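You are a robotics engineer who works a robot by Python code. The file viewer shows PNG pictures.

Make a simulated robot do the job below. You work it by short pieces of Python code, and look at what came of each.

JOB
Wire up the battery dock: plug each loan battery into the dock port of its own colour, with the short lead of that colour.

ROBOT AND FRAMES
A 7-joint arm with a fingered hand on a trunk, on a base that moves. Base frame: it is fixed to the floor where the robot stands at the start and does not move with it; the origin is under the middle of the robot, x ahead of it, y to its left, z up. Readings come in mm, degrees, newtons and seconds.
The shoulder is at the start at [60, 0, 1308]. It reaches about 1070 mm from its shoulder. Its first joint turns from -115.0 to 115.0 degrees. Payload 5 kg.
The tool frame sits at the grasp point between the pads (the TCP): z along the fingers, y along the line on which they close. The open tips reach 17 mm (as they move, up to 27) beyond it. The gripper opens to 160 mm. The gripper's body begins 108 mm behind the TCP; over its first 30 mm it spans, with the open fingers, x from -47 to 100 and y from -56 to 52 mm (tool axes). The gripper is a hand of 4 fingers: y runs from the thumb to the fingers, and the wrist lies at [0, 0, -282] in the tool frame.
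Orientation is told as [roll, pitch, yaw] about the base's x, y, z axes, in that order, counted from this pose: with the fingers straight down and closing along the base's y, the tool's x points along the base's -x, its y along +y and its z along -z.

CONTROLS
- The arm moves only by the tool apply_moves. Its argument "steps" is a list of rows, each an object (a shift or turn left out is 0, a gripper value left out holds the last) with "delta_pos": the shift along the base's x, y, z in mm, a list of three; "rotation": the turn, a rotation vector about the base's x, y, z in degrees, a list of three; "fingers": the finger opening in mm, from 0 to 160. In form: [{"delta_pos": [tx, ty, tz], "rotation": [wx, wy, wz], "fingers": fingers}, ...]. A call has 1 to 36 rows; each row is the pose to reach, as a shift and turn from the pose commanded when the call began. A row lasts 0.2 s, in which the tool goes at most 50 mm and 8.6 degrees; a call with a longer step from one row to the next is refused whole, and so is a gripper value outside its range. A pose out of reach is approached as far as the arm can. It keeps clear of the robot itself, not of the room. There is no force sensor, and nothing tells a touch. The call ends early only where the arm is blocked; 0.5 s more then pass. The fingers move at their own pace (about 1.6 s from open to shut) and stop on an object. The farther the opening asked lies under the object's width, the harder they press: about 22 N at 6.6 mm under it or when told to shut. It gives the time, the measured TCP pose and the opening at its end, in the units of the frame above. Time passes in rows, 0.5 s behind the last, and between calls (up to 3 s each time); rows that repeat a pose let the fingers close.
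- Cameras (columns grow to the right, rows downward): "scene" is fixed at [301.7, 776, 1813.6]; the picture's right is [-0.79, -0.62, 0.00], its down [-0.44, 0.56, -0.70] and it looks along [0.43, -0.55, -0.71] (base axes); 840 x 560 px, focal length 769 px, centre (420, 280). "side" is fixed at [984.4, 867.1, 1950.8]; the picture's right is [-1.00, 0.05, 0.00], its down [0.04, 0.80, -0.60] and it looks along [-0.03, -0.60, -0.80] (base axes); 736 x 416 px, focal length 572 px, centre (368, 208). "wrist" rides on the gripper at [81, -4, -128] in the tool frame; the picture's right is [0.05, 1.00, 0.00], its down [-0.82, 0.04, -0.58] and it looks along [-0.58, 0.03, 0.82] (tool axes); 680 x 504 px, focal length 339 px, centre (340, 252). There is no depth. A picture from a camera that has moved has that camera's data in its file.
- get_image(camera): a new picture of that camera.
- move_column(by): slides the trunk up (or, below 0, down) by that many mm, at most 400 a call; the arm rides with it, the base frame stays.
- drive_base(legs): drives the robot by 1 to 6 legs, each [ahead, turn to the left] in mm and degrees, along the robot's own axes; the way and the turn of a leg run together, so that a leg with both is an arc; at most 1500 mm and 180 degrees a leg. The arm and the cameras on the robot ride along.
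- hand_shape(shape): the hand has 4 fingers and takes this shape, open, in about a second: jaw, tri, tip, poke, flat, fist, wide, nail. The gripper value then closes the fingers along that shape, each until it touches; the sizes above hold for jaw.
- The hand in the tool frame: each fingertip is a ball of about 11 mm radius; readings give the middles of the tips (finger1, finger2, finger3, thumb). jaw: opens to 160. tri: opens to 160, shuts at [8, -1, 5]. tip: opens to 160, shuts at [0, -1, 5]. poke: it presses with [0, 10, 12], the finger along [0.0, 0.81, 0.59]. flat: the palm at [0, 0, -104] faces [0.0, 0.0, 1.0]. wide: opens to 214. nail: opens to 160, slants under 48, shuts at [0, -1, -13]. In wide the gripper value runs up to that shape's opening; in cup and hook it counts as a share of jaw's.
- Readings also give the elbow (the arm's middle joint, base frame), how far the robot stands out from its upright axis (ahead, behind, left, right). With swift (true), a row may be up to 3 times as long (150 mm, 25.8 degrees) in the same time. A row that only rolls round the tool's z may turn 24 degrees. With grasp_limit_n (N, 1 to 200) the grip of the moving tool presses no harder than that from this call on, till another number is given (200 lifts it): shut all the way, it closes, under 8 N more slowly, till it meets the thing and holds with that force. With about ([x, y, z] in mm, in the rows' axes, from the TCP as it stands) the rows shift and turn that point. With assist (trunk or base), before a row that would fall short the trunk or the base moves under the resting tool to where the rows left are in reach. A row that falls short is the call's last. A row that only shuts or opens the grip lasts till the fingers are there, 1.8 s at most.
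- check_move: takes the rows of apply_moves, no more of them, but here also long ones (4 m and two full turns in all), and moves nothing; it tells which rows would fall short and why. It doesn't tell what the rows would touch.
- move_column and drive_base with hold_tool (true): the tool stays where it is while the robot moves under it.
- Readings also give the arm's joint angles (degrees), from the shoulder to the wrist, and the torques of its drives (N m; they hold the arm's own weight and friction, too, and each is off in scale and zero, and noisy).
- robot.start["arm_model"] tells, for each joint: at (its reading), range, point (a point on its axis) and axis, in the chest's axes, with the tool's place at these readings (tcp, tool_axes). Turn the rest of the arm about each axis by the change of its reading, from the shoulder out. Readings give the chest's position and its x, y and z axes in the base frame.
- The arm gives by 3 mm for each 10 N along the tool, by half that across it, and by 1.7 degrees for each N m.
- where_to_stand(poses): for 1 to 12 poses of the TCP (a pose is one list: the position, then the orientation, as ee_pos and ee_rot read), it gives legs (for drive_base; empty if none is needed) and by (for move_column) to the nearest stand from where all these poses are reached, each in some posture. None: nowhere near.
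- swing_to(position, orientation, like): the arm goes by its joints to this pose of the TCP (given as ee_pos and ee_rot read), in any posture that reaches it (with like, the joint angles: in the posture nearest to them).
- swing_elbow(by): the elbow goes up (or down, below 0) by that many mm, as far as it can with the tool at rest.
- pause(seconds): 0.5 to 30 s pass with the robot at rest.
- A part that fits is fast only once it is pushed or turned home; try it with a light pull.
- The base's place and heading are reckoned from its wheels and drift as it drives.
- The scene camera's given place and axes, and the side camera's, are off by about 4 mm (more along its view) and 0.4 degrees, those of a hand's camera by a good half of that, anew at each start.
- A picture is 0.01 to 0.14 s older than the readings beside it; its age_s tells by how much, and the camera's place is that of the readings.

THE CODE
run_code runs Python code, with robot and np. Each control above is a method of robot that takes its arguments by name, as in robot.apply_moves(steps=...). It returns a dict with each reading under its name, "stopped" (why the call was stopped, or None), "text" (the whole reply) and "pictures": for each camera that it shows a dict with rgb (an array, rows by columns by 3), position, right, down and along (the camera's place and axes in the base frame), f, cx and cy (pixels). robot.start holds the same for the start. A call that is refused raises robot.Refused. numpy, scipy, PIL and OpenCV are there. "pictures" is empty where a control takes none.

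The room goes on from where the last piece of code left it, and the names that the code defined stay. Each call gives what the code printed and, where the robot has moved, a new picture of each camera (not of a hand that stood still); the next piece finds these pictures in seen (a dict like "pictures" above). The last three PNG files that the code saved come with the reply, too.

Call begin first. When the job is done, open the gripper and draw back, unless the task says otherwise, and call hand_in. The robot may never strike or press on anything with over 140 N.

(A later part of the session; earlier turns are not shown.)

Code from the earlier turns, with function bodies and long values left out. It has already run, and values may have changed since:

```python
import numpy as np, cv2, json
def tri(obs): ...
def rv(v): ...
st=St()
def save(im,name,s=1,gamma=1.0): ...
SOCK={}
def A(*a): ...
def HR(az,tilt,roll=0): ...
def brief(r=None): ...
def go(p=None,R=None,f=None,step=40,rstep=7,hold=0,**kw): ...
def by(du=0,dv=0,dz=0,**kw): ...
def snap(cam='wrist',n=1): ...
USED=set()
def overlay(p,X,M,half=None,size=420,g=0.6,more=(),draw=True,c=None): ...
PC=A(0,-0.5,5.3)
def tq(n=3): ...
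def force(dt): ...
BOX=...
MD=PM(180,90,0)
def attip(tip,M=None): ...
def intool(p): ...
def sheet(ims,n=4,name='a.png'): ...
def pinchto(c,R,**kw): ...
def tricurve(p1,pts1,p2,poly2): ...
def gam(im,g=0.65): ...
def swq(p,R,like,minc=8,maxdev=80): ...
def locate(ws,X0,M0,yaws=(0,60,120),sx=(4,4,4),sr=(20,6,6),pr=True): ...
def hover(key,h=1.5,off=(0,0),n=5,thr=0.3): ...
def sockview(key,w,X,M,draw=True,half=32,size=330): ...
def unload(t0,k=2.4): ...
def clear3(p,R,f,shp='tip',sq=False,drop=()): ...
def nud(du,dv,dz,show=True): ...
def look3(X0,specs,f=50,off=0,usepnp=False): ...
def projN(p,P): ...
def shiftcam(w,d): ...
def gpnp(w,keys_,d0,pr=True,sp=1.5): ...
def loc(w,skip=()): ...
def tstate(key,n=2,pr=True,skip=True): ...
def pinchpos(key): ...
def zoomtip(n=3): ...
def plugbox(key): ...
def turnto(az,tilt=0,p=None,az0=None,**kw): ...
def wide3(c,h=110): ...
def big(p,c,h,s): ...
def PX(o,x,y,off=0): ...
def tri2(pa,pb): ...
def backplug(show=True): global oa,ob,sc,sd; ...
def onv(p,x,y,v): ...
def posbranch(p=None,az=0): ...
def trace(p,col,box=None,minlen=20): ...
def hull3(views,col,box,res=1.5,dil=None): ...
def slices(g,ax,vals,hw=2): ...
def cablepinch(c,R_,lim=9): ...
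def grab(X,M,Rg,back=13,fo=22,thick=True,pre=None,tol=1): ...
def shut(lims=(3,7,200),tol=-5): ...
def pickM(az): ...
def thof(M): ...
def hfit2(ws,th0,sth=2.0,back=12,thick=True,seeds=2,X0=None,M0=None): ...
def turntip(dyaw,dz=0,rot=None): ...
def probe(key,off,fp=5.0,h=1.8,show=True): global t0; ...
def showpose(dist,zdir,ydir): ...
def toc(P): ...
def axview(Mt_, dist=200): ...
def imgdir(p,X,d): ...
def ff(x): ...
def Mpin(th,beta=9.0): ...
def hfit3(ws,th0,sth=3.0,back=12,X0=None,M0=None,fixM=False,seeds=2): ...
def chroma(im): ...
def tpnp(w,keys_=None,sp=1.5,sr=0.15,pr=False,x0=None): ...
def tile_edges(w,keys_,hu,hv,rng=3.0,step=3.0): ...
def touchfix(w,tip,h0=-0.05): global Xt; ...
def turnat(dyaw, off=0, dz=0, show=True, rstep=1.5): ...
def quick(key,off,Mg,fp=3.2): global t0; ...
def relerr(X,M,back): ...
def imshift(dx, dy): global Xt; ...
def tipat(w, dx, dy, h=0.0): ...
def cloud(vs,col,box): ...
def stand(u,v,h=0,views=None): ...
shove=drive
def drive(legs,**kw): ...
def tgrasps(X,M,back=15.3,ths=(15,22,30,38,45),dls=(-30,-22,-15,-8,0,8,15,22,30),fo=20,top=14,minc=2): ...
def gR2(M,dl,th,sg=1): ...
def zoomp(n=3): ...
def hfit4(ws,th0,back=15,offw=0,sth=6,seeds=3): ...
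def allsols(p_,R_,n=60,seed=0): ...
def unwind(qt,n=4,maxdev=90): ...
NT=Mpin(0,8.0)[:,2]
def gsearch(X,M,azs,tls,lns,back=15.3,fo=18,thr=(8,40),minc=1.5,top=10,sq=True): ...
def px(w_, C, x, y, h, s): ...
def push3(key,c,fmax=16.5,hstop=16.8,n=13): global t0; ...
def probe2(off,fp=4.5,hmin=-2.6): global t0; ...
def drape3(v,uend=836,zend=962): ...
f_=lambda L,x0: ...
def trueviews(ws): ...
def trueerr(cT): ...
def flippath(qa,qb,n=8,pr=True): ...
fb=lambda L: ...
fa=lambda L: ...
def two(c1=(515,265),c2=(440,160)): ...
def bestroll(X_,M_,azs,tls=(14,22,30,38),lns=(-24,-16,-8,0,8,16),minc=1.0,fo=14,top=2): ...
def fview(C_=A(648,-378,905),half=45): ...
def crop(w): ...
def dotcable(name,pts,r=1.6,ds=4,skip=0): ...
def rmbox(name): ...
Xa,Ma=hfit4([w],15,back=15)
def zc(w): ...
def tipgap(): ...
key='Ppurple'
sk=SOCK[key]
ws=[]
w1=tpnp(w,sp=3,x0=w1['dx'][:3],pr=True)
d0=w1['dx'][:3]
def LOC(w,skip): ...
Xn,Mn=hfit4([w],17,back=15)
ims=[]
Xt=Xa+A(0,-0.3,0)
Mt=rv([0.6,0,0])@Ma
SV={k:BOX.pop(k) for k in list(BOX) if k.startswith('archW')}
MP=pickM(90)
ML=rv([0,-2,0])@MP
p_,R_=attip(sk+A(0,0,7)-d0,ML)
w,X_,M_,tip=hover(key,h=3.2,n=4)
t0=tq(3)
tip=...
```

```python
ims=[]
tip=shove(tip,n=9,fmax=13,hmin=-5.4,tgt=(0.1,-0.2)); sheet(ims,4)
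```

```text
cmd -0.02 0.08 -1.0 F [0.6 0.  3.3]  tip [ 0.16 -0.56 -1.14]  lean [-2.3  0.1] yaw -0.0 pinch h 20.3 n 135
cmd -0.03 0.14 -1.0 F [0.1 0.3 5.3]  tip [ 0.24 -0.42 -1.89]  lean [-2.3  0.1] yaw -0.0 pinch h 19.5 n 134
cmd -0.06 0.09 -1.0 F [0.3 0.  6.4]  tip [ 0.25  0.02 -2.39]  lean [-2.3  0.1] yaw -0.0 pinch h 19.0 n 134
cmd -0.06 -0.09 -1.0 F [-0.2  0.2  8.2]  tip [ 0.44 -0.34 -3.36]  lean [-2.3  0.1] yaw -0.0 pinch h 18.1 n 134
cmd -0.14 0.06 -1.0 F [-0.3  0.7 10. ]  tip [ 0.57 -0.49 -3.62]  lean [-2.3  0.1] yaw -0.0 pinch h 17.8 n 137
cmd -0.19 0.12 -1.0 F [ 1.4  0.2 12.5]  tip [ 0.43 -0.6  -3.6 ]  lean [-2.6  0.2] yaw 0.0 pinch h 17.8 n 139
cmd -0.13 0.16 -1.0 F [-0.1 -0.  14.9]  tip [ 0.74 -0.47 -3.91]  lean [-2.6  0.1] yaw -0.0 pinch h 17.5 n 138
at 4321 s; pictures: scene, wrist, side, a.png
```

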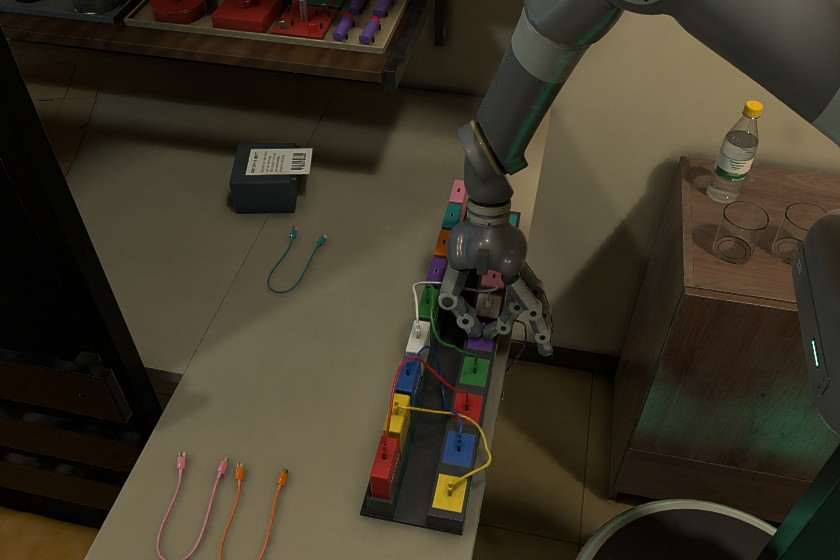

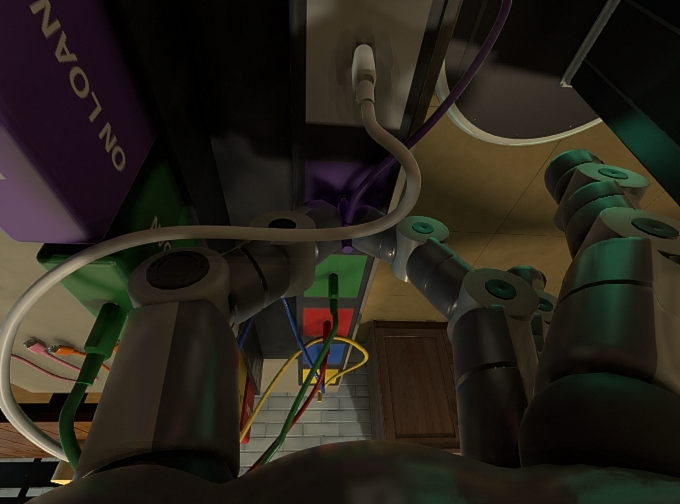

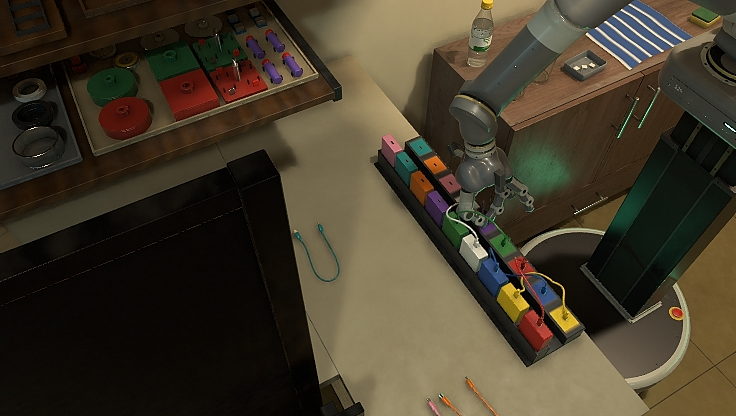

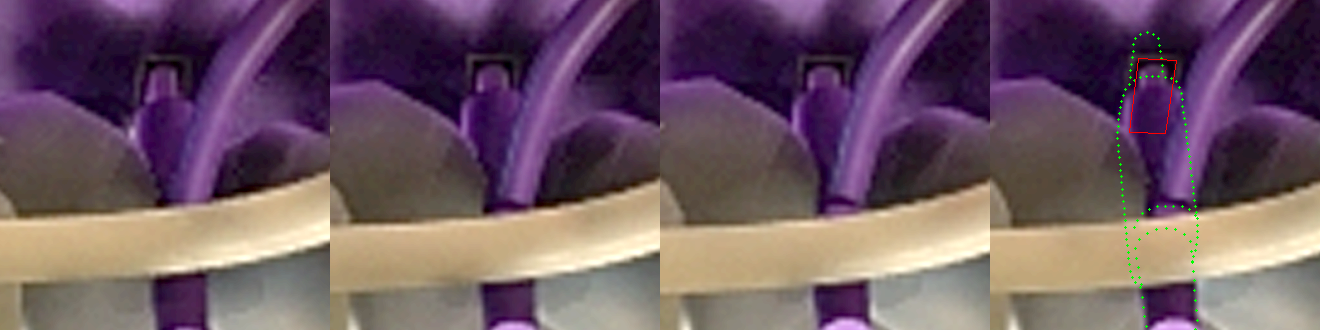

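```python
ims=[]
unload(t0); go(f=14,hold=3,tol=-15); by(0,0,5,tol=-15,hold=1)
pinchto(sk+A(0,0,25)-d0, rv([0,-2,0])@HR(88,16),hold=2,tol=-5)
w=loc(snap('wrist',3),(key,)); ims.append(sockview(key,w,SOCK[key],MD,False,half=40))
w=push3(key,A(0,0,23.8)); sheet(ims,5)
```

```text
unloaded F [ 2.5 -1.5 -0.1]
pinch [ 0.17 -0.19 23.82]
shut [ 0.3  0.  23.6] 0.2
 F [-0.7  0.1  1. ] pinch [-0.1 -0.  23.3] 0.2
 F [-1.   0.4  4.2] pinch [-0.4  0.  22.9] 0.2
 F [-1.2  0.5  6.6] pinch [-0.7  0.1 22.5] 0.3
 F [-2.3  1.1  8.8] pinch [-0.2 -0.7 22.1] 0.2
 F [-2.5  0.6 10.7] pinch [-0.1  0.4 21.3] 0.3
 F [-2.9  0.5  8.8] pinch [ 0.1  0.1 18.8] 0.3
 F [-3.   0.3 10.3] pinch [ 0.  -0.3 17.9] 0.3
 F [-3.1  0.1 12.5] pinch [ 0.  -0.3 17.6] 0.1
 F [-3.3  0.4 15.5] pinch [ 0.  -0.4 17.4] 0.7
 F [-3.3  0.6 17.9] pinch [ 0.1 -0.3 17.1] 0.9
unloaded F [-2.2 -0.7  0.3]
stand 0.42 X [0.  0.  0.7] lean [2.2 4.3] yaw -4.4
at 4361 s; pictures: scene, wrist, side, a.png
```

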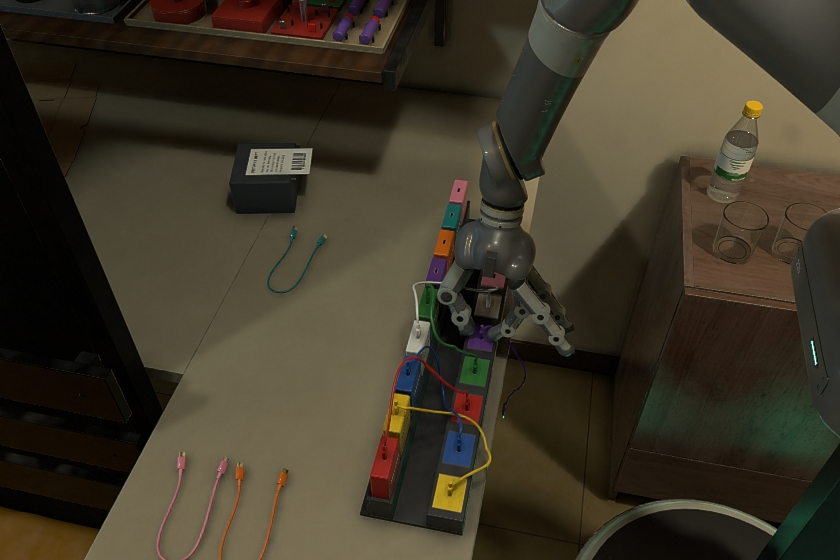

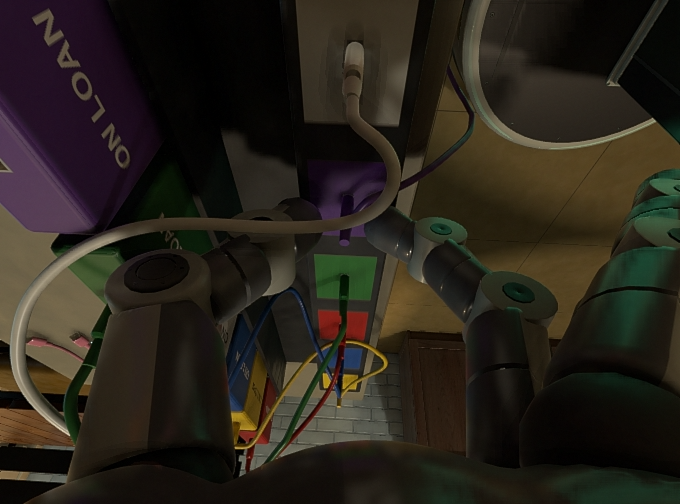

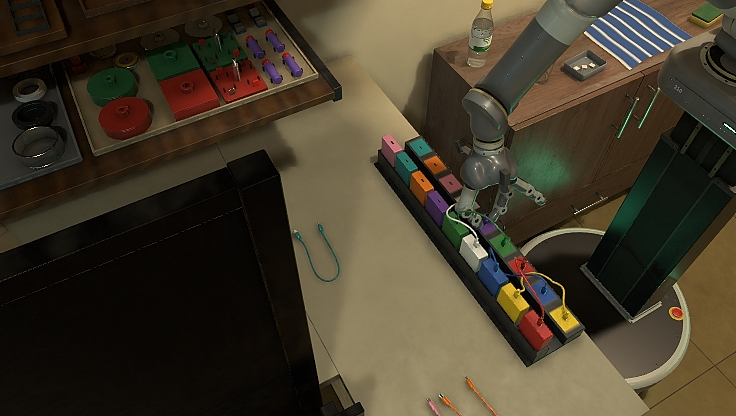

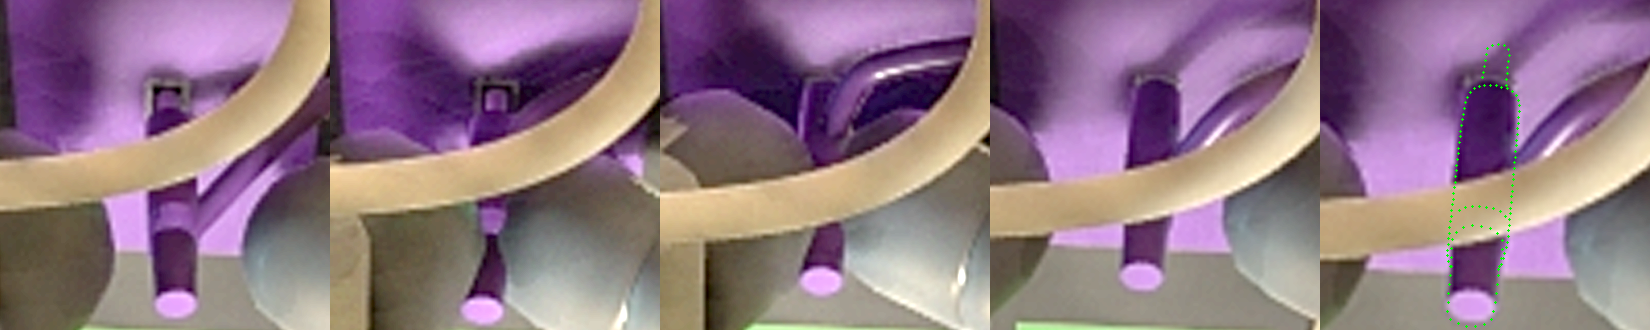

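```python
ims=[]
w=loc(snap('wrist',4),(key,)); ims.append(sockview(key,w,SOCK[key],MD,False,half=22))
w=push3(key,A(0,0,21.8),fmax=15); ims.append(sockview(key,w,SOCK[key],MD,False,half=22)); sheet(ims,3)
```

```text
pinch [-0.05 -0.42 22.06]
shut [-0.1 -0.4 22.1] 0.1
 F [0.3 0.1 2.7] pinch [ 0.1 -0.4 21.9] 0.1
 F [0.1 0.4 7.4] pinch [ 0.3 -0.5 21.4] 0.1
 F [0.4 0.5 8.6] pinch [-0.1 -0.6 21.4] 0.1
 F [-0.3  0.8 12.6] pinch [ 0.3 -0.6 20.9] 0.1
 F [-0.4  0.6 16.2] pinch [ 0.3 -0.5 20.4] 0.3
unloaded F [0.6 0.1 0.5]
stand 0.44 X [ 0.1 -0.1  1.3] lean [0.7 0.7] yaw -4.4
at 4382 s; pictures: scene, wrist, side, a.png
```

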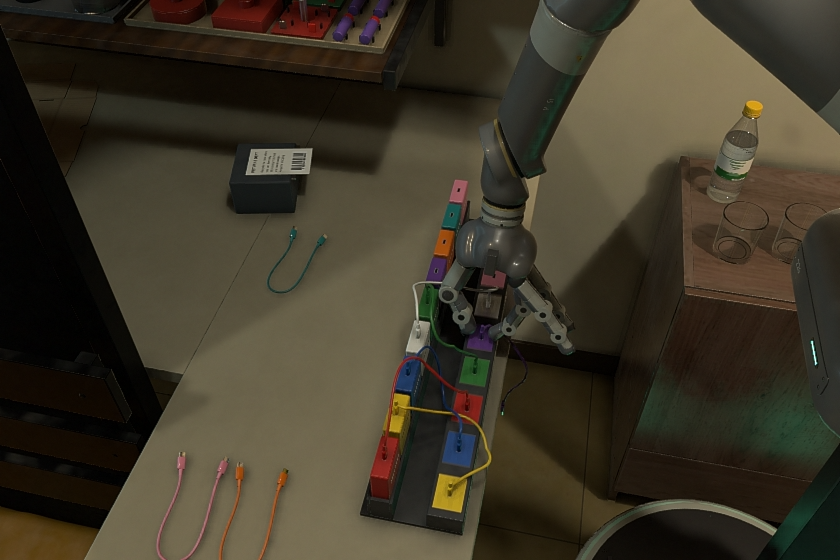

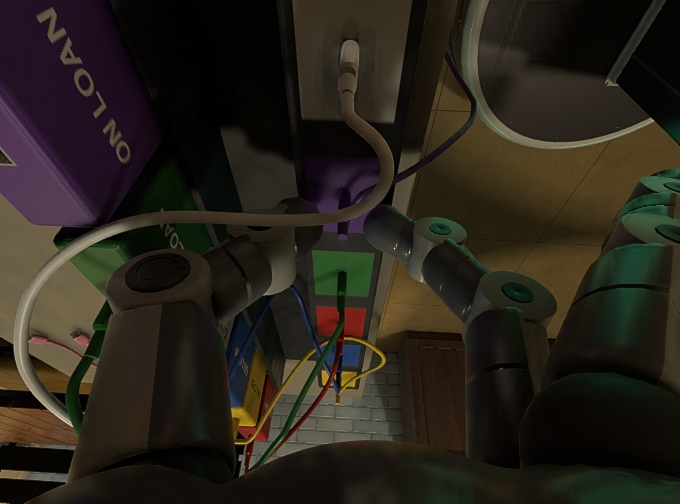

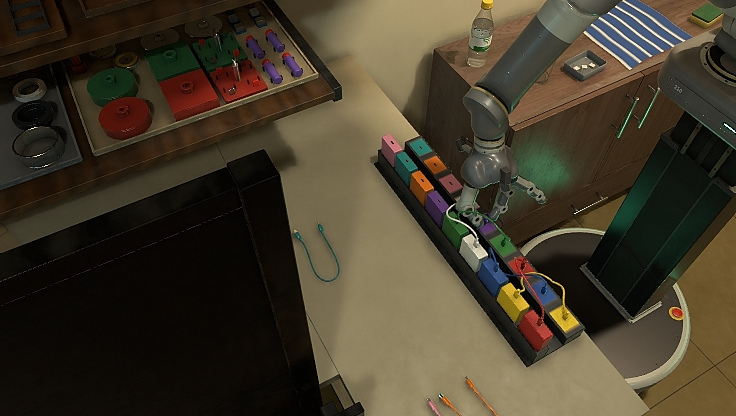

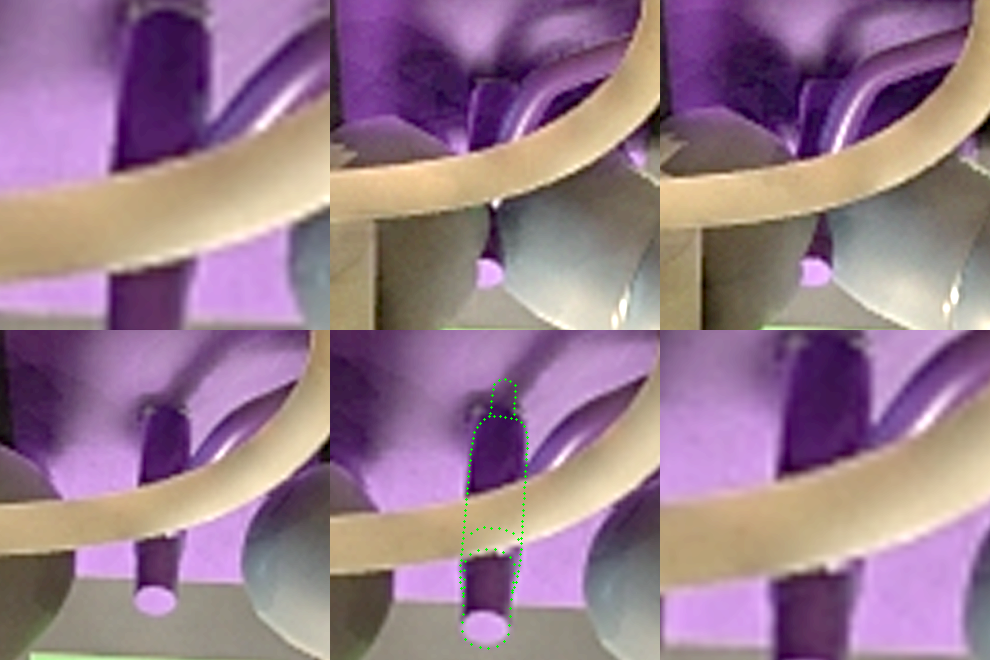

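```python
USED.add(key); plugbox(key); LOC=None
by(-2,0,30,step=10,tol=-5); by(-25,0,40,step=15,tol=-5); BOX.update(SV)
go(A(610,-185,1060),f=30,step=20); turnto(0,5,p=A(575,-200,1060)); brief()
go(A(570,-220,950),HR(0,12),f=50,hold=3); brief()
wA=snap('wrist',2); s=snap('scene',2)
```

```text
every row is in reach
every row is in reach
every row is in reach
t 4394.8 at [ 575.1 -199.9 1058.8] err [ 0.1  0.1 -1.2] rerr [0.2 0.1 0.2] gap 28.7 q [ 49  25  30 139 -42  20 -81] elb [ 371. -215. 1690.] 
t 4396.2 at [ 570.2 -220.4  949.8] err [ 0.2 -0.4 -0.2] rerr [ 0.  -0.1  0. ] gap 48.6 q [ 16  42 -11 140 -38 -20 -65] elb [ 502. -166. 1617.]
at 4396 s; pictures: scene, wrist, side
```

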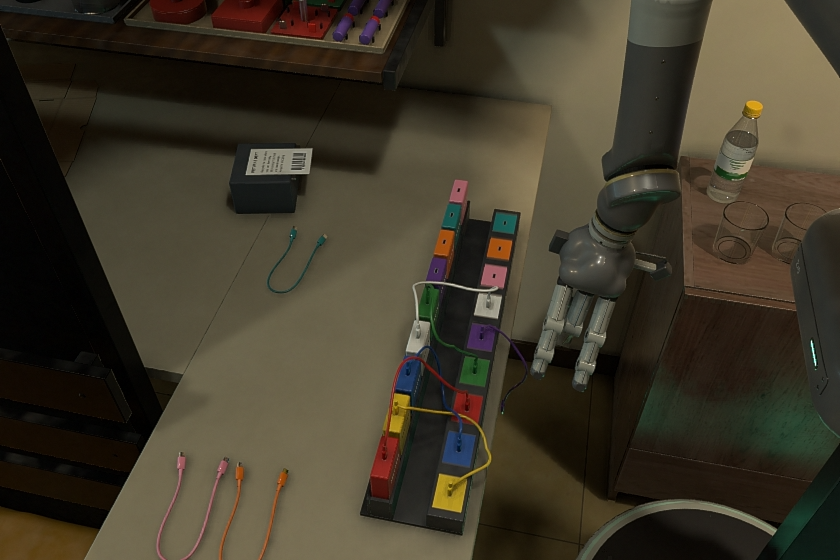

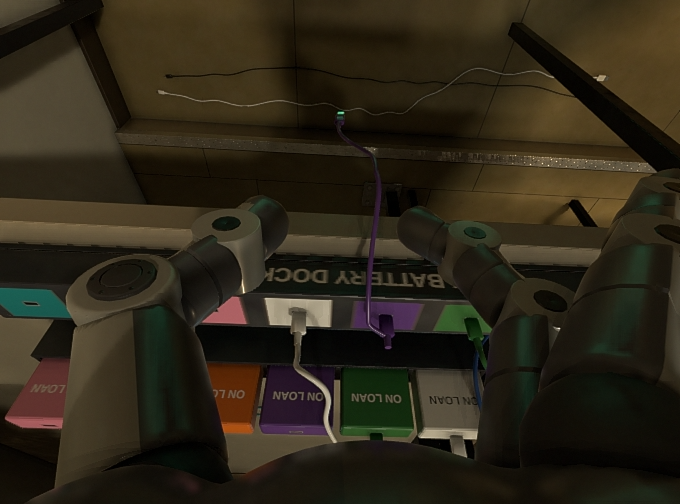

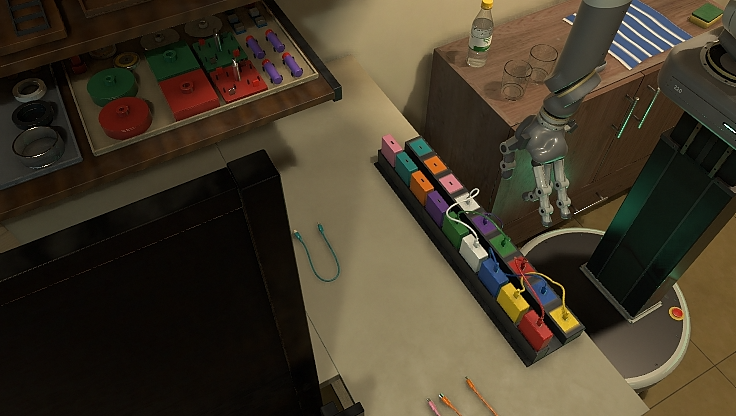

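```python
C,rs=tri([(wA,340,118),(s,504,408)]); print(C,rs)
Pc=tricurve(wA,[(341,131),(355,145),(374,155),(379,185),(374,230),(370,280)],s,[(505,402),(512,390),(522,382),(527,372),(523,360),(510,342),(495,328)])
swq(A(535,C[1],850),HR(0,33),[15,65,0,132,0,-55,-70],maxdev=120)
go(A(545,C[1],770),HR(0,36),step=25)
ws=look3(C,[(0,38,235),(25,38,235),(-25,38,235)]); brief()
X,M,w2=locate(ws,C+A(0,0,-8),MD,sx=(6,6,6),sr=(20,15,15))
ims=[overlay(w,X,M,size=400,half=45) for w in w2]; sheet(ims,3)
```

```text
[ 641.98 -221.4   686.61] [0.45, 0.45]
(341, 131) [ 638.1 -219.9  723. ] 0.0
(355, 145) [ 634.2 -206.1  757.1] 0.01
(374, 155) [ 637.  -187.9  769.1] 0.03
(379, 185) [ 615.5 -191.2  847. ] 0.05
(374, 230) [ 632.1 -194.7  879.1] 0.02
(370, 280) [ 654.1 -196.6  908. ] 0.05
path: hand (63.2, 'f3', 'table', np.float64(0.62)) arm (230.6, 18, 'archW3') dev 19
t 4398.6 at [ 535.1 -221.8  851. ] err [ 0.1 -0.4  1. ] rerr [ 0.1 -0.1 -0.1] gap 48.6 q [ 25  73 -11 140  -4 -79 -75] elb [ 568. -247. 1432.] 
t 4404.7 at [ 571.  -191.2  719.9] err [-0.2 -0.9  1.3] rerr [-0.2  0.2 -0.1] gap 48.8 q [ 31  96   9 120  29 -88 -76] elb [ 559. -267. 1274.] 
locate s 0.58 X [ 642.2 -220.9  685.1] lean [ 1.8 -3.3] yaw 10.8 ray res [0.39, 0.82, 0.46] alt yaw [' 10.8', ' 10.8']
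at 4405 s; pictures: scene, wrist, side, a.png
```

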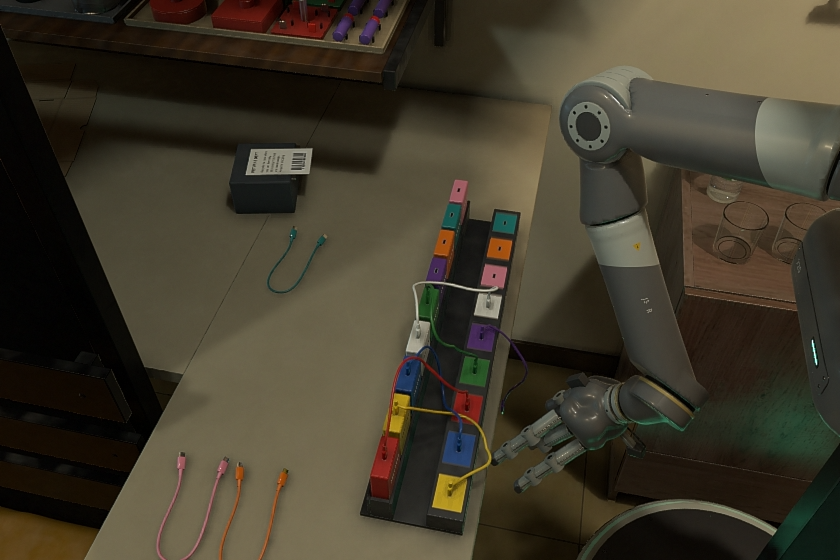

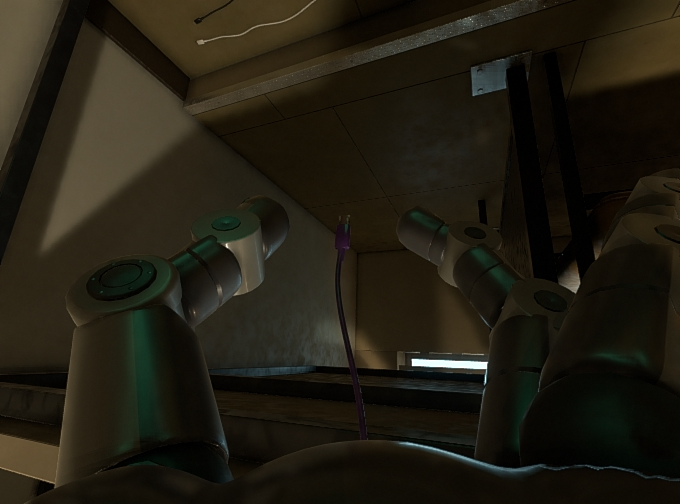

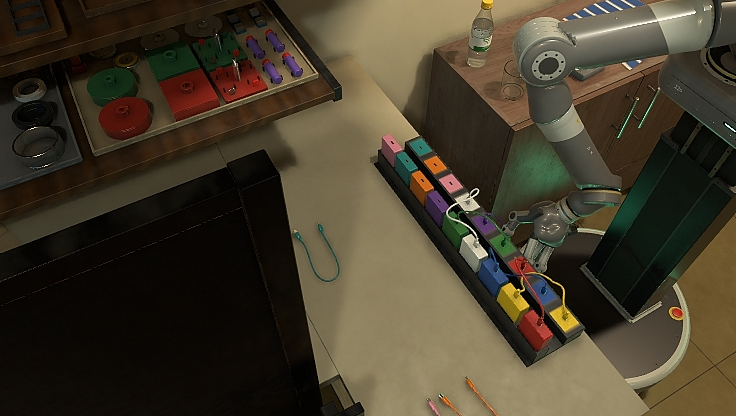

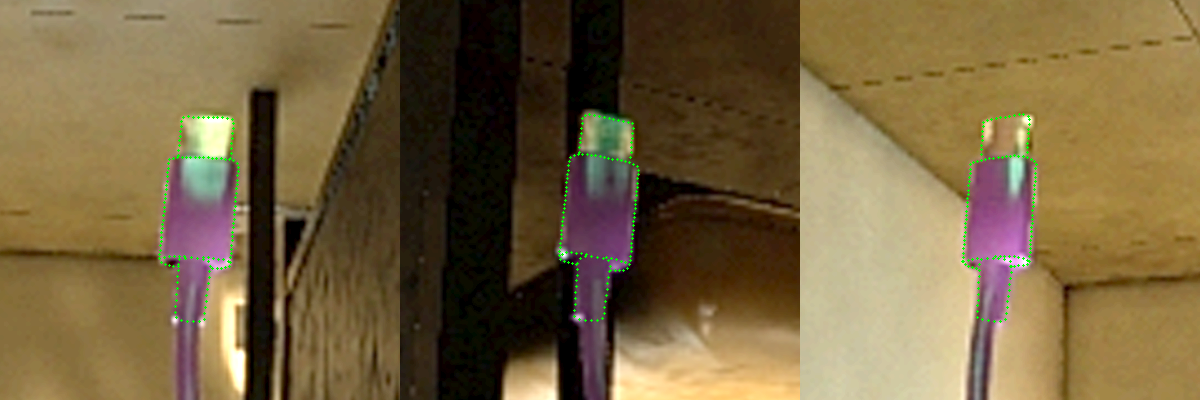

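```python
save(np.hstack([gam(w['rgb']) for w in (ws[0],ws[1])]),'w.png')
print('pos side'); Rs=gsearch(X,M,range(70,104,4),range(22,50,4),range(0,33,4),thr=(15,48),minc=3,top=6)
print('neg side'); Rs2=gsearch(X,M,range(-84,-48,4),range(22,50,4),range(-28,9,4),thr=(15,48),minc=3,top=8)
```

```text
pos side
0 az 98 tl 46 ln 20 th 45 side -22 roll -23 (3.2, 'body', 'table') (3.2, 'body', 'table') [ 18. 106. -34.  71. -51. -98. -73.] 0.0
1 az 90 tl 46 ln 16 th 44 side -19 roll -28 (4.1, 'body', 'table') (4.1, 'body', 'table') [ 18. 105. -33.  75. -51. -95. -71.] 0.0
2 az 102 tl 46 ln 24 th 45 side -24 roll -22 (6.8, 'body', 'table') (6.8, 'body', 'table') [  18.  107.  -35.   71.  -48. -101.  -74.] 0.0
3 az 102 tl 42 ln 24 th 41 side -26 roll -20 (3.3, 'body', 'table') (3.3, 'body', 'table') [ 15. 106. -36.  75. -46. -98. -79.] 0.0
4 az 94 tl 46 ln 20 th 45 side -22 roll -27 (7.5, 'body', 'table') (7.5, 'body', 'table') [ 18. 106. -34.  74. -48. -97. -73.] 0.0
5 az 94 tl 42 ln 20 th 41 side -23 roll -25 (3.6, 'body', 'table') (3.6, 'body', 'table') [ 15. 104. -34.  79. -47. -94. -78.] 0.0
neg side
0 az -76 tl 42 ln -12 th 46 side 4 roll 6 (6.5, 'body', 'table') (6.5, 'body', 'table') [ 37. 104.  29. 103.  59. -96. -64.] 0.0
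1 az -84 tl 42 ln -16 th 47 side 7 roll 1 (5.6, 'f3', 'apron') (5.6, 'f3', 'apron') [  38.  106.   31.  102.   60. -100.  -60.] 0.0
2 az -80 tl 42 ln -16 th 47 side 7 roll 5 (7.1, 'f3', 'apron') (7.1, 'f3', 'apron') [ 39. 105.  29. 103.  56. -98. -61.] 0.0
3 az -80 tl 38 ln -16 th 43 side 7 roll 5 (4.0, 'f3', 'apron') (4.0, 'f3', 'apron') [ 39. 103.  28. 105.  54. -92. -62.] 0.0
4 az -72 tl 38 ln -12 th 42 side 4 roll 10 (5.1, 'f3', 'apron') (5.1, 'f3', 'apron') [ 37. 100.  26. 106.  53. -87. -67.] 0.0
5 az -72 tl 42 ln -12 th 46 side 4 roll 10 (8.9, 'f3', 'apron') (8.9, 'f3', 'apron') [ 37. 103.  27. 104.  55. -94. -65.] 0.0
6 az -68 tl 42 ln -8 th 46 side 0 roll 11 (7.7, 'body', 'table') (7.7, 'body', 'table') [ 35. 102.  26. 104.  57. -92. -68.] 0.0
7 az -76 tl 42 ln -16 th 47 side 7 roll 9 (7.6, 'f3', 'apron') (7.6, 'f3', 'apron') [ 39. 105.  27. 105.  53. -97. -62.] 0.0
at 4405 s; pictures: w.png
```

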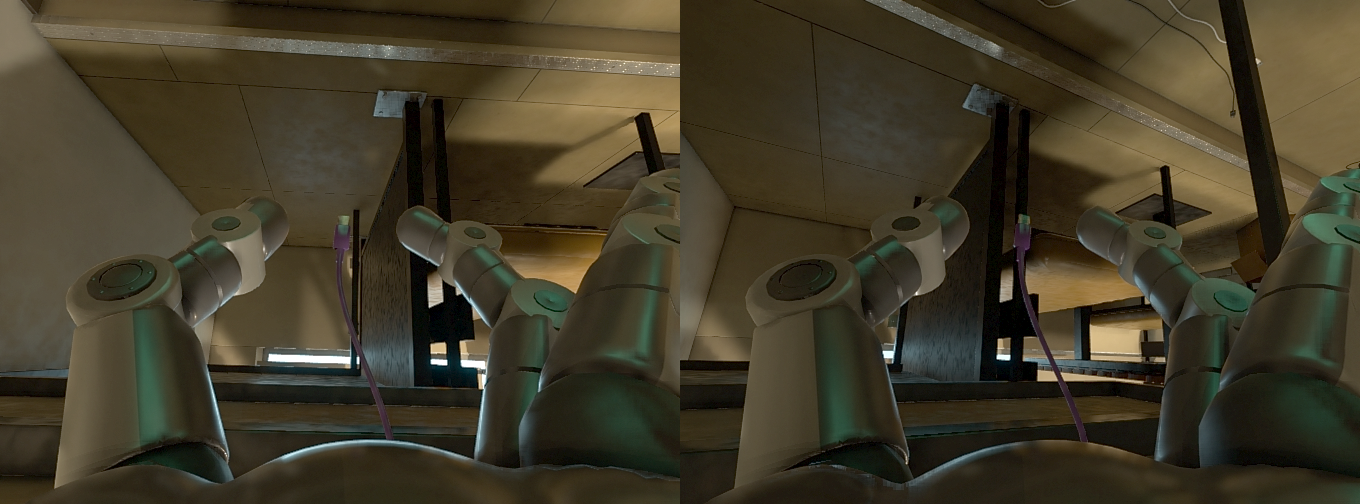

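```python
pts=tricurve(ws[0],[(340,280),(348,318),(362,360),(378,400),(388,432)],ws[1],[(1021-680,260),(1025-680,295),(1040-680,335),(1060-680,380),(1078-680,420),(1085-680,440)])
cab=np.vstack([pts,[615.5,-191.2,847]])
Rs3=Rs2+[HR(-66,38)@rv([-8,0,0]),HR(-62,36)@rv([-8,0,0]),HR(-70,44)@rv([-10,0,0]),HR(-72,48)@rv([-10,0,0])]
for i,R_ in enumerate(Rs3):
    cg=X-M[:,0]*15.3; p_=cg-R_@PC
    print(i,[np.round(R_.T@(c-p_)).astype(int).tolist() for c in cab[1:]],clear3(p_,R_,18))
```

```text
(340, 280) [ 639.5 -221.7  723.3] 0.03
(348, 318) [ 635.2 -216.1  747.9] 0.01
(362, 360) [ 627.9 -207.9  772.5] 0.06
(378, 400) [ 623.1 -199.4  793. ] 0.04
(388, 432) [ 617.4 -195.1  807.5] 0.02
0 [[-26, 2, -35], [-36, 2, -61], [-42, 4, -82], [-48, 3, -97], [-71, 9, -129]] (6.5, 'body', 'table')
1 [[-27, 4, -35], [-37, 4, -60], [-44, 6, -81], [-50, 5, -96], [-73, 13, -127]] (5.6, 'f3', 'apron')
2 [[-27, 4, -35], [-36, 6, -60], [-43, 8, -82], [-49, 8, -97], [-72, 15, -128]] (7.1, 'f3', 'apron')
3 [[-24, 5, -37], [-32, 6, -62], [-37, 9, -84], [-42, 8, -100], [-63, 17, -132]] (4.0, 'f3', 'apron')
4 [[-23, 3, -37], [-30, 4, -63], [-35, 7, -85], [-40, 6, -101], [-61, 12, -134]] (5.1, 'f3', 'apron')
5 [[-26, 3, -35], [-35, 3, -61], [-42, 6, -82], [-47, 5, -98], [-70, 11, -129]] (8.9, 'f3', 'apron')
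6 [[-26, 0, -36], [-35, 0, -61], [-41, 2, -83], [-46, 0, -98], [-69, 5, -130]] (7.7, 'body', 'table')
7 [[-26, 5, -35], [-36, 7, -60], [-42, 10, -82], [-48, 10, -97], [-71, 18, -128]] (7.6, 'f3', 'apron')
8 [[-23, 1, -37], [-30, 1, -63], [-35, 3, -86], [-39, 2, -101], [-60, 7, -135]] (4.4, 'body', 'table')
9 [[-21, 2, -38], [-27, 3, -65], [-31, 6, -87], [-34, 5, -103], [-54, 10, -137]] (5.8, 'body', 'table')
10 [[-27, 1, -35], [-37, 2, -60], [-44, 4, -81], [-50, 2, -96], [-75, 7, -127]] (11.0, 'f3', 'apron')
11 [[-30, 1, -33], [-42, 0, -57], [-51, 2, -78], [-57, 1, -92], [-84, 5, -122]] (14.4, 'f3', 'apron')
at 4405 s; pictures: none, as the robot has not moved
```

```python
ims=[]
Rg=HR(-72,41)@rv([-12,0,0]); cg=X-M[:,0]*15.0
d=Rg[:,2]-M[:,0]*(Rg[:,2]@M[:,0]); d/=np.linalg.norm(d); print(d,clear3(cg-Rg@PC,Rg,20))
pinchto(cg-d*75+A(-15,0,-5),HR(-50,41)@rv([-6,0,0]),f=20,step=20); pinchto(cg-d*45,Rg,step=15,hold=3); brief()
wv=[snap('wrist',2)]
for dy in (-28,28):
    p_=cg-d*50+Rg[:,1]*dy*A(1,1,0)+A(0,0,-8); print(clear3(p_-Rg@PC,Rg,20))
    if clear3(p_-Rg@PC,Rg,20)[0]>3: pinchto(p_,Rg,step=15,hold=3); wv.append(snap('wrist',2))
pinchto(cg-d*22,Rg,step=10,hold=4,tol=0); wv.append(snap('wrist',2))
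ims=[overlay(w,X,M,size=330,half=45) for w in wv]; sheet(ims,4); brief()
```

```text
[ 0.58 -0.81 -0.07] (8.2, 'f3', 'apron')
t 4407.3 at [ 614.9 -180.9  707.6] err [-0.1  1.2  0.6] rerr [-0.2 -0.1  0. ] gap 19.7 q [  38  106   29  108   57 -102  -62] elb [ 525. -282. 1215.] 
(34.4, 'f3', 'apron')
(13.9, 'f3', 'apron')
t 4411.6 at [ 630.6 -202.2  705.3] err [ 2.2 -1.5 -0.2] rerr [-0.2 -0.1 -0.3] gap 19.6 q [ 35 103  27 106  57 -96 -62] elb [ 539. -274. 1233.]
at 4412 s; pictures: scene, wrist, side, a.png
```

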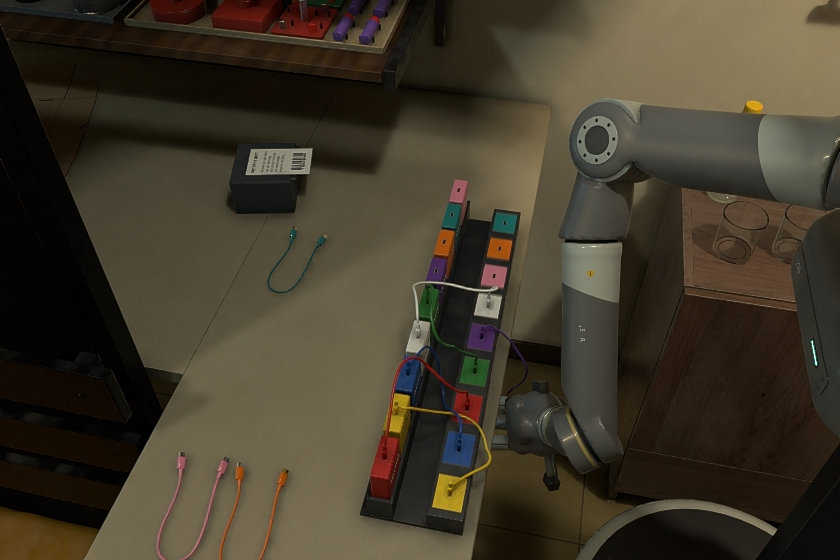

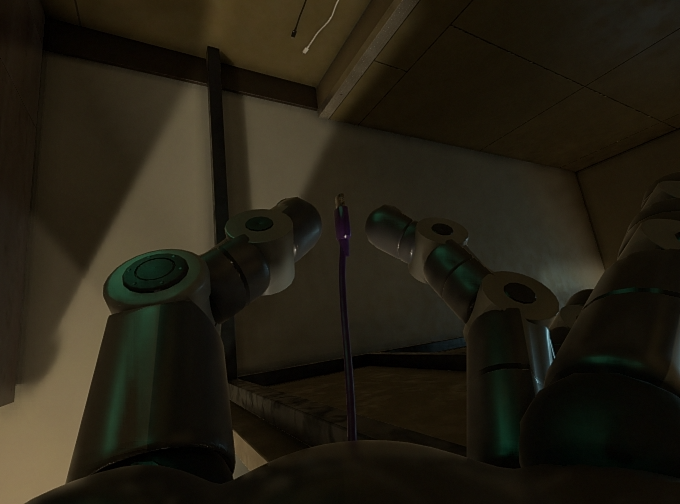

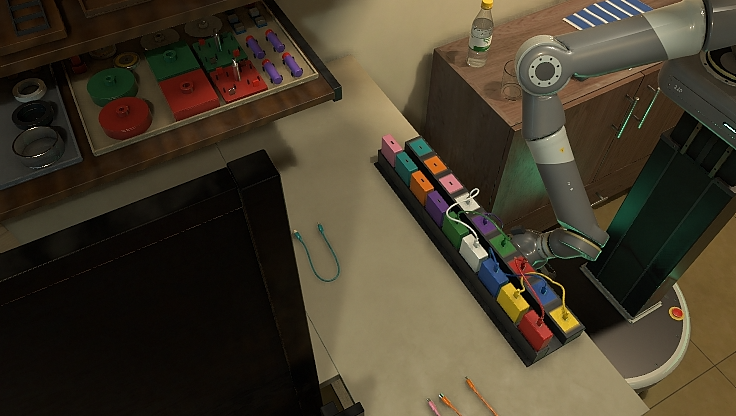

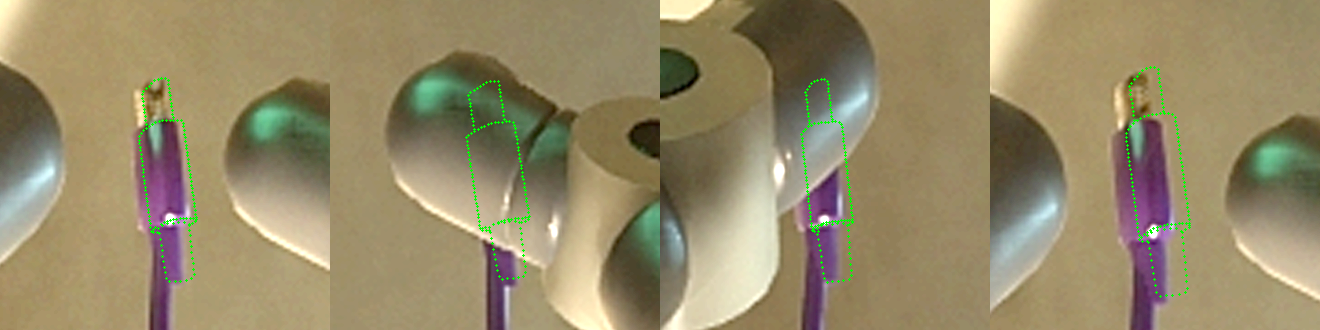

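```python
for w in (wv[0],wv[3]): w['mask']=None
X1,M1,w2=locate(ws+[wv[0],wv[3]],X,M,yaws=(0,12,-12),sx=(1.5,1.5,1.5),sr=(10,3,3))
ims=[overlay(w,X1,M1,size=300,half=40) for w in w2]; sheet(ims,5)
for az,tl,ln in ((-72,41,-12),(-80,42,-15),(-84,43,-16),(-88,44,-18)):
    R_=HR(az,tl)@rv([ln,0,0]); n=R_@NT; at=R_.T@M1[:,0]
    print(az,'th %.0f roll %.0f side %.0f'%(np.degrees(np.arctan2(at[0],at[2])),np.degrees(np.arctan((n@M1[:,1])/(n@M1[:,2]))),np.degrees(np.arcsin(n@M1[:,0]))),clear3(X1-15*M1[:,0]-R_@PC,R_,18))
```

```text
locate s 0.56 X [ 641.2 -221.   685.5] lean [-0.3 -3.8] yaw 15.3 ray res [0.45, 1.09, 0.74, 0.31, 0.87] alt yaw [' 15.3', ' 15.3']
-72 th 45 roll 5 side 1 (8.5, 'f3', 'apron')
-80 th 46 roll -0 side 4 (7.4, 'f3', 'apron')
-84 th 48 roll -3 side 5 (7.0, 'f3', 'apron')
-88 th 49 roll -6 side 6 (7.3, 'f3', 'apron')
at 4412 s; pictures: a.png
```

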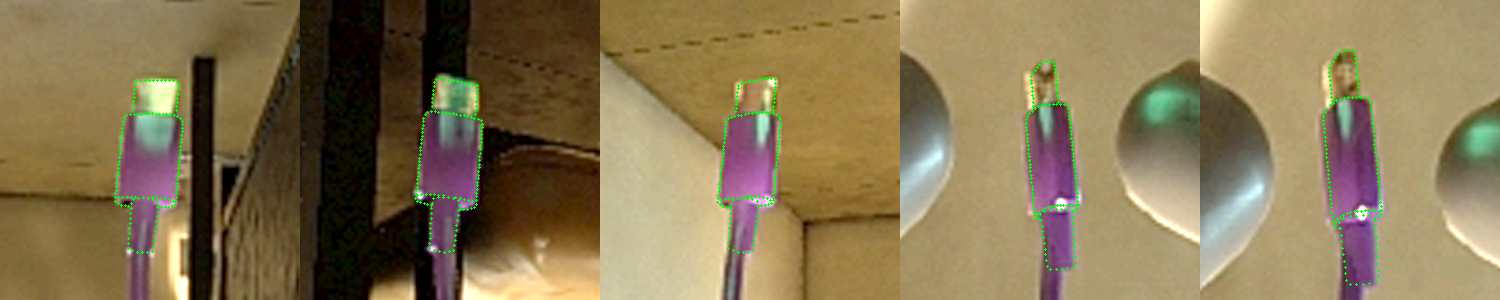

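```python
ims=[]
X,M=X1.copy(),M1@rv([6,0,0]) if False else M1.copy()
Rg=HR(-76,41)@rv([-14,0,0]); cg=X-M[:,0]*15.0; print(clear3(cg-Rg@PC,Rg,18))
pinchto(cg-d*18,Rg,hold=2,tol=0); pinchto(cg-d*8,Rg,hold=3,step=5,tol=0); ims.append(zc(snap('wrist',2))); t0=tq(3)
pinchto(cg,Rg,hold=4,step=4,tol=-1); e,w,Xn=relerr(X,M,15.0); ims.append(overlay(w,X,M,size=400,half=45)); print(np.round(force(tq(3)-t0),1))
if np.linalg.norm(e)>0.9:
    by(*(e*0.8),hold=3,tol=-2); e,w,Xn=relerr(X,M,15.0); ims.append(overlay(w,Xn,M,size=400,half=45))
sheet(ims,3); brief()
```

```text
(7.3, 'f3', 'apron')
rel err [ 0.1 -1.7 -0.9]
[-0.5  0.4  0.5]
rel err [-0.9  1.2 -0.9]
t 4417.9 at [ 641.1 -221.1  704.6] err [ 1.5 -0.9  0.8] rerr [ 0.  -0.   0.1] gap 19.6 q [ 36 103  27 105  56 -94 -63] elb [ 534. -284. 1235.]
at 4418 s; pictures: scene, wrist, side, a.png
```

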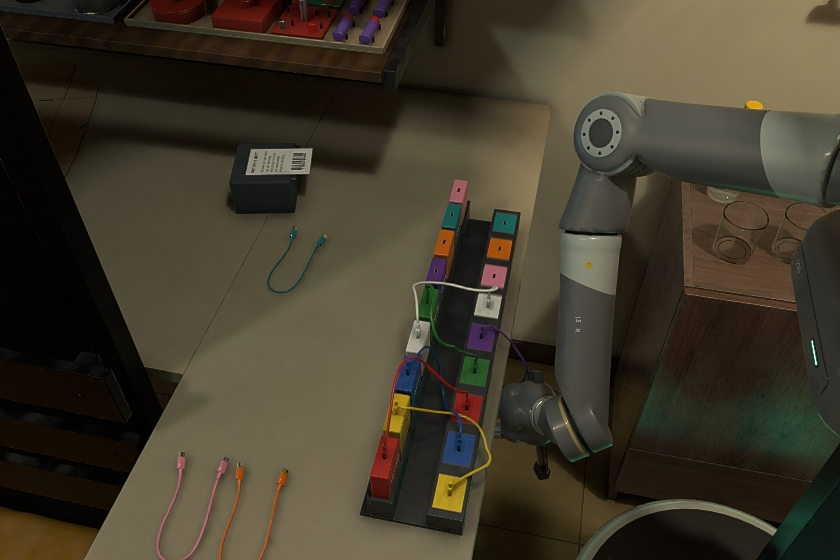

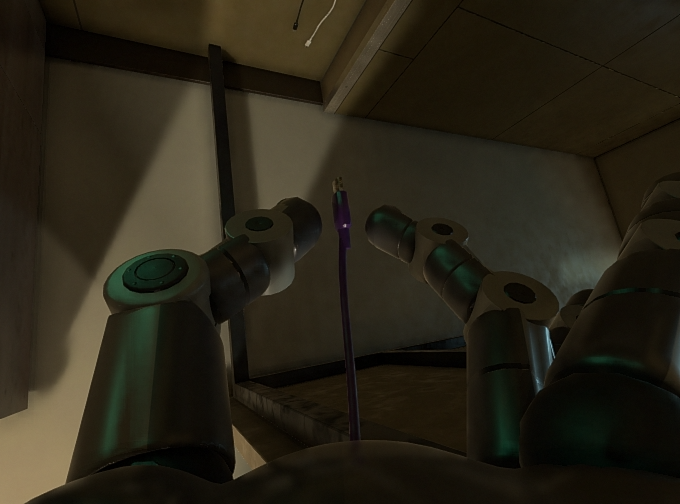

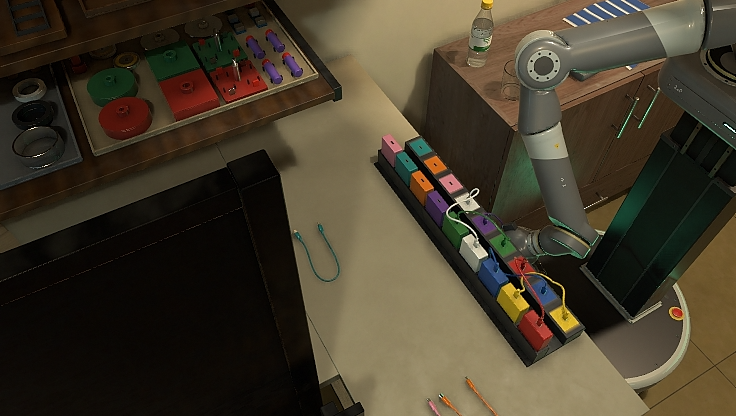

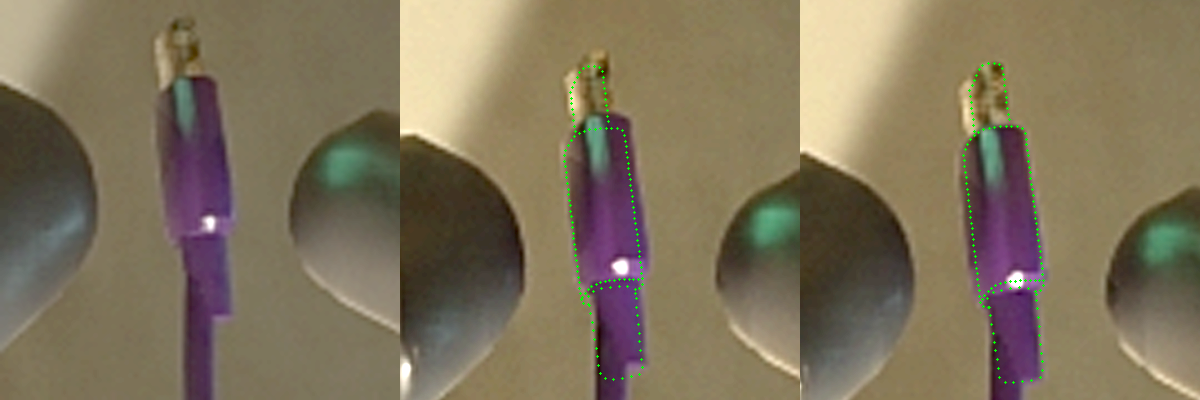

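```python
ims=[]
by(-0.5,0,-1.2,hold=3,tol=-2); ims.append(zc(snap('wrist',2)))
go(f=4,hold=5,tol=-5,grasp_limit_n=3); print('gap',st.r['finger_gap'],tipgap()); ims.append(zc(snap('wrist',2)))
go(f=0,hold=3,tol=-5,grasp_limit_n=7); print('gap',st.r['finger_gap'],tipgap()); w=snap('wrist',3); ims.append(zc(w))
Xa,Ma=hfit4([w],45); sheet(ims,3)
```

```text
gap 8.1 26.1
gap 7.1 25.6
  0.483 th 44.7 side -2.2 roll -5.5 pinch in plug [-16.   -1.3  -0.4] tip [14.9 -2.  21.9]
  0.479 th 43.2 side -2.4 roll -5.9 pinch in plug [-16.   -1.   -0.4] tip [14.6 -2.1 22.1]
  0.469 th 47.1 side -2.3 roll -5.7 pinch in plug [-15.    1.3  -0.8] tip [16.6 -2.1 18.7]
at 4422 s; pictures: scene, wrist, side, a.png
```

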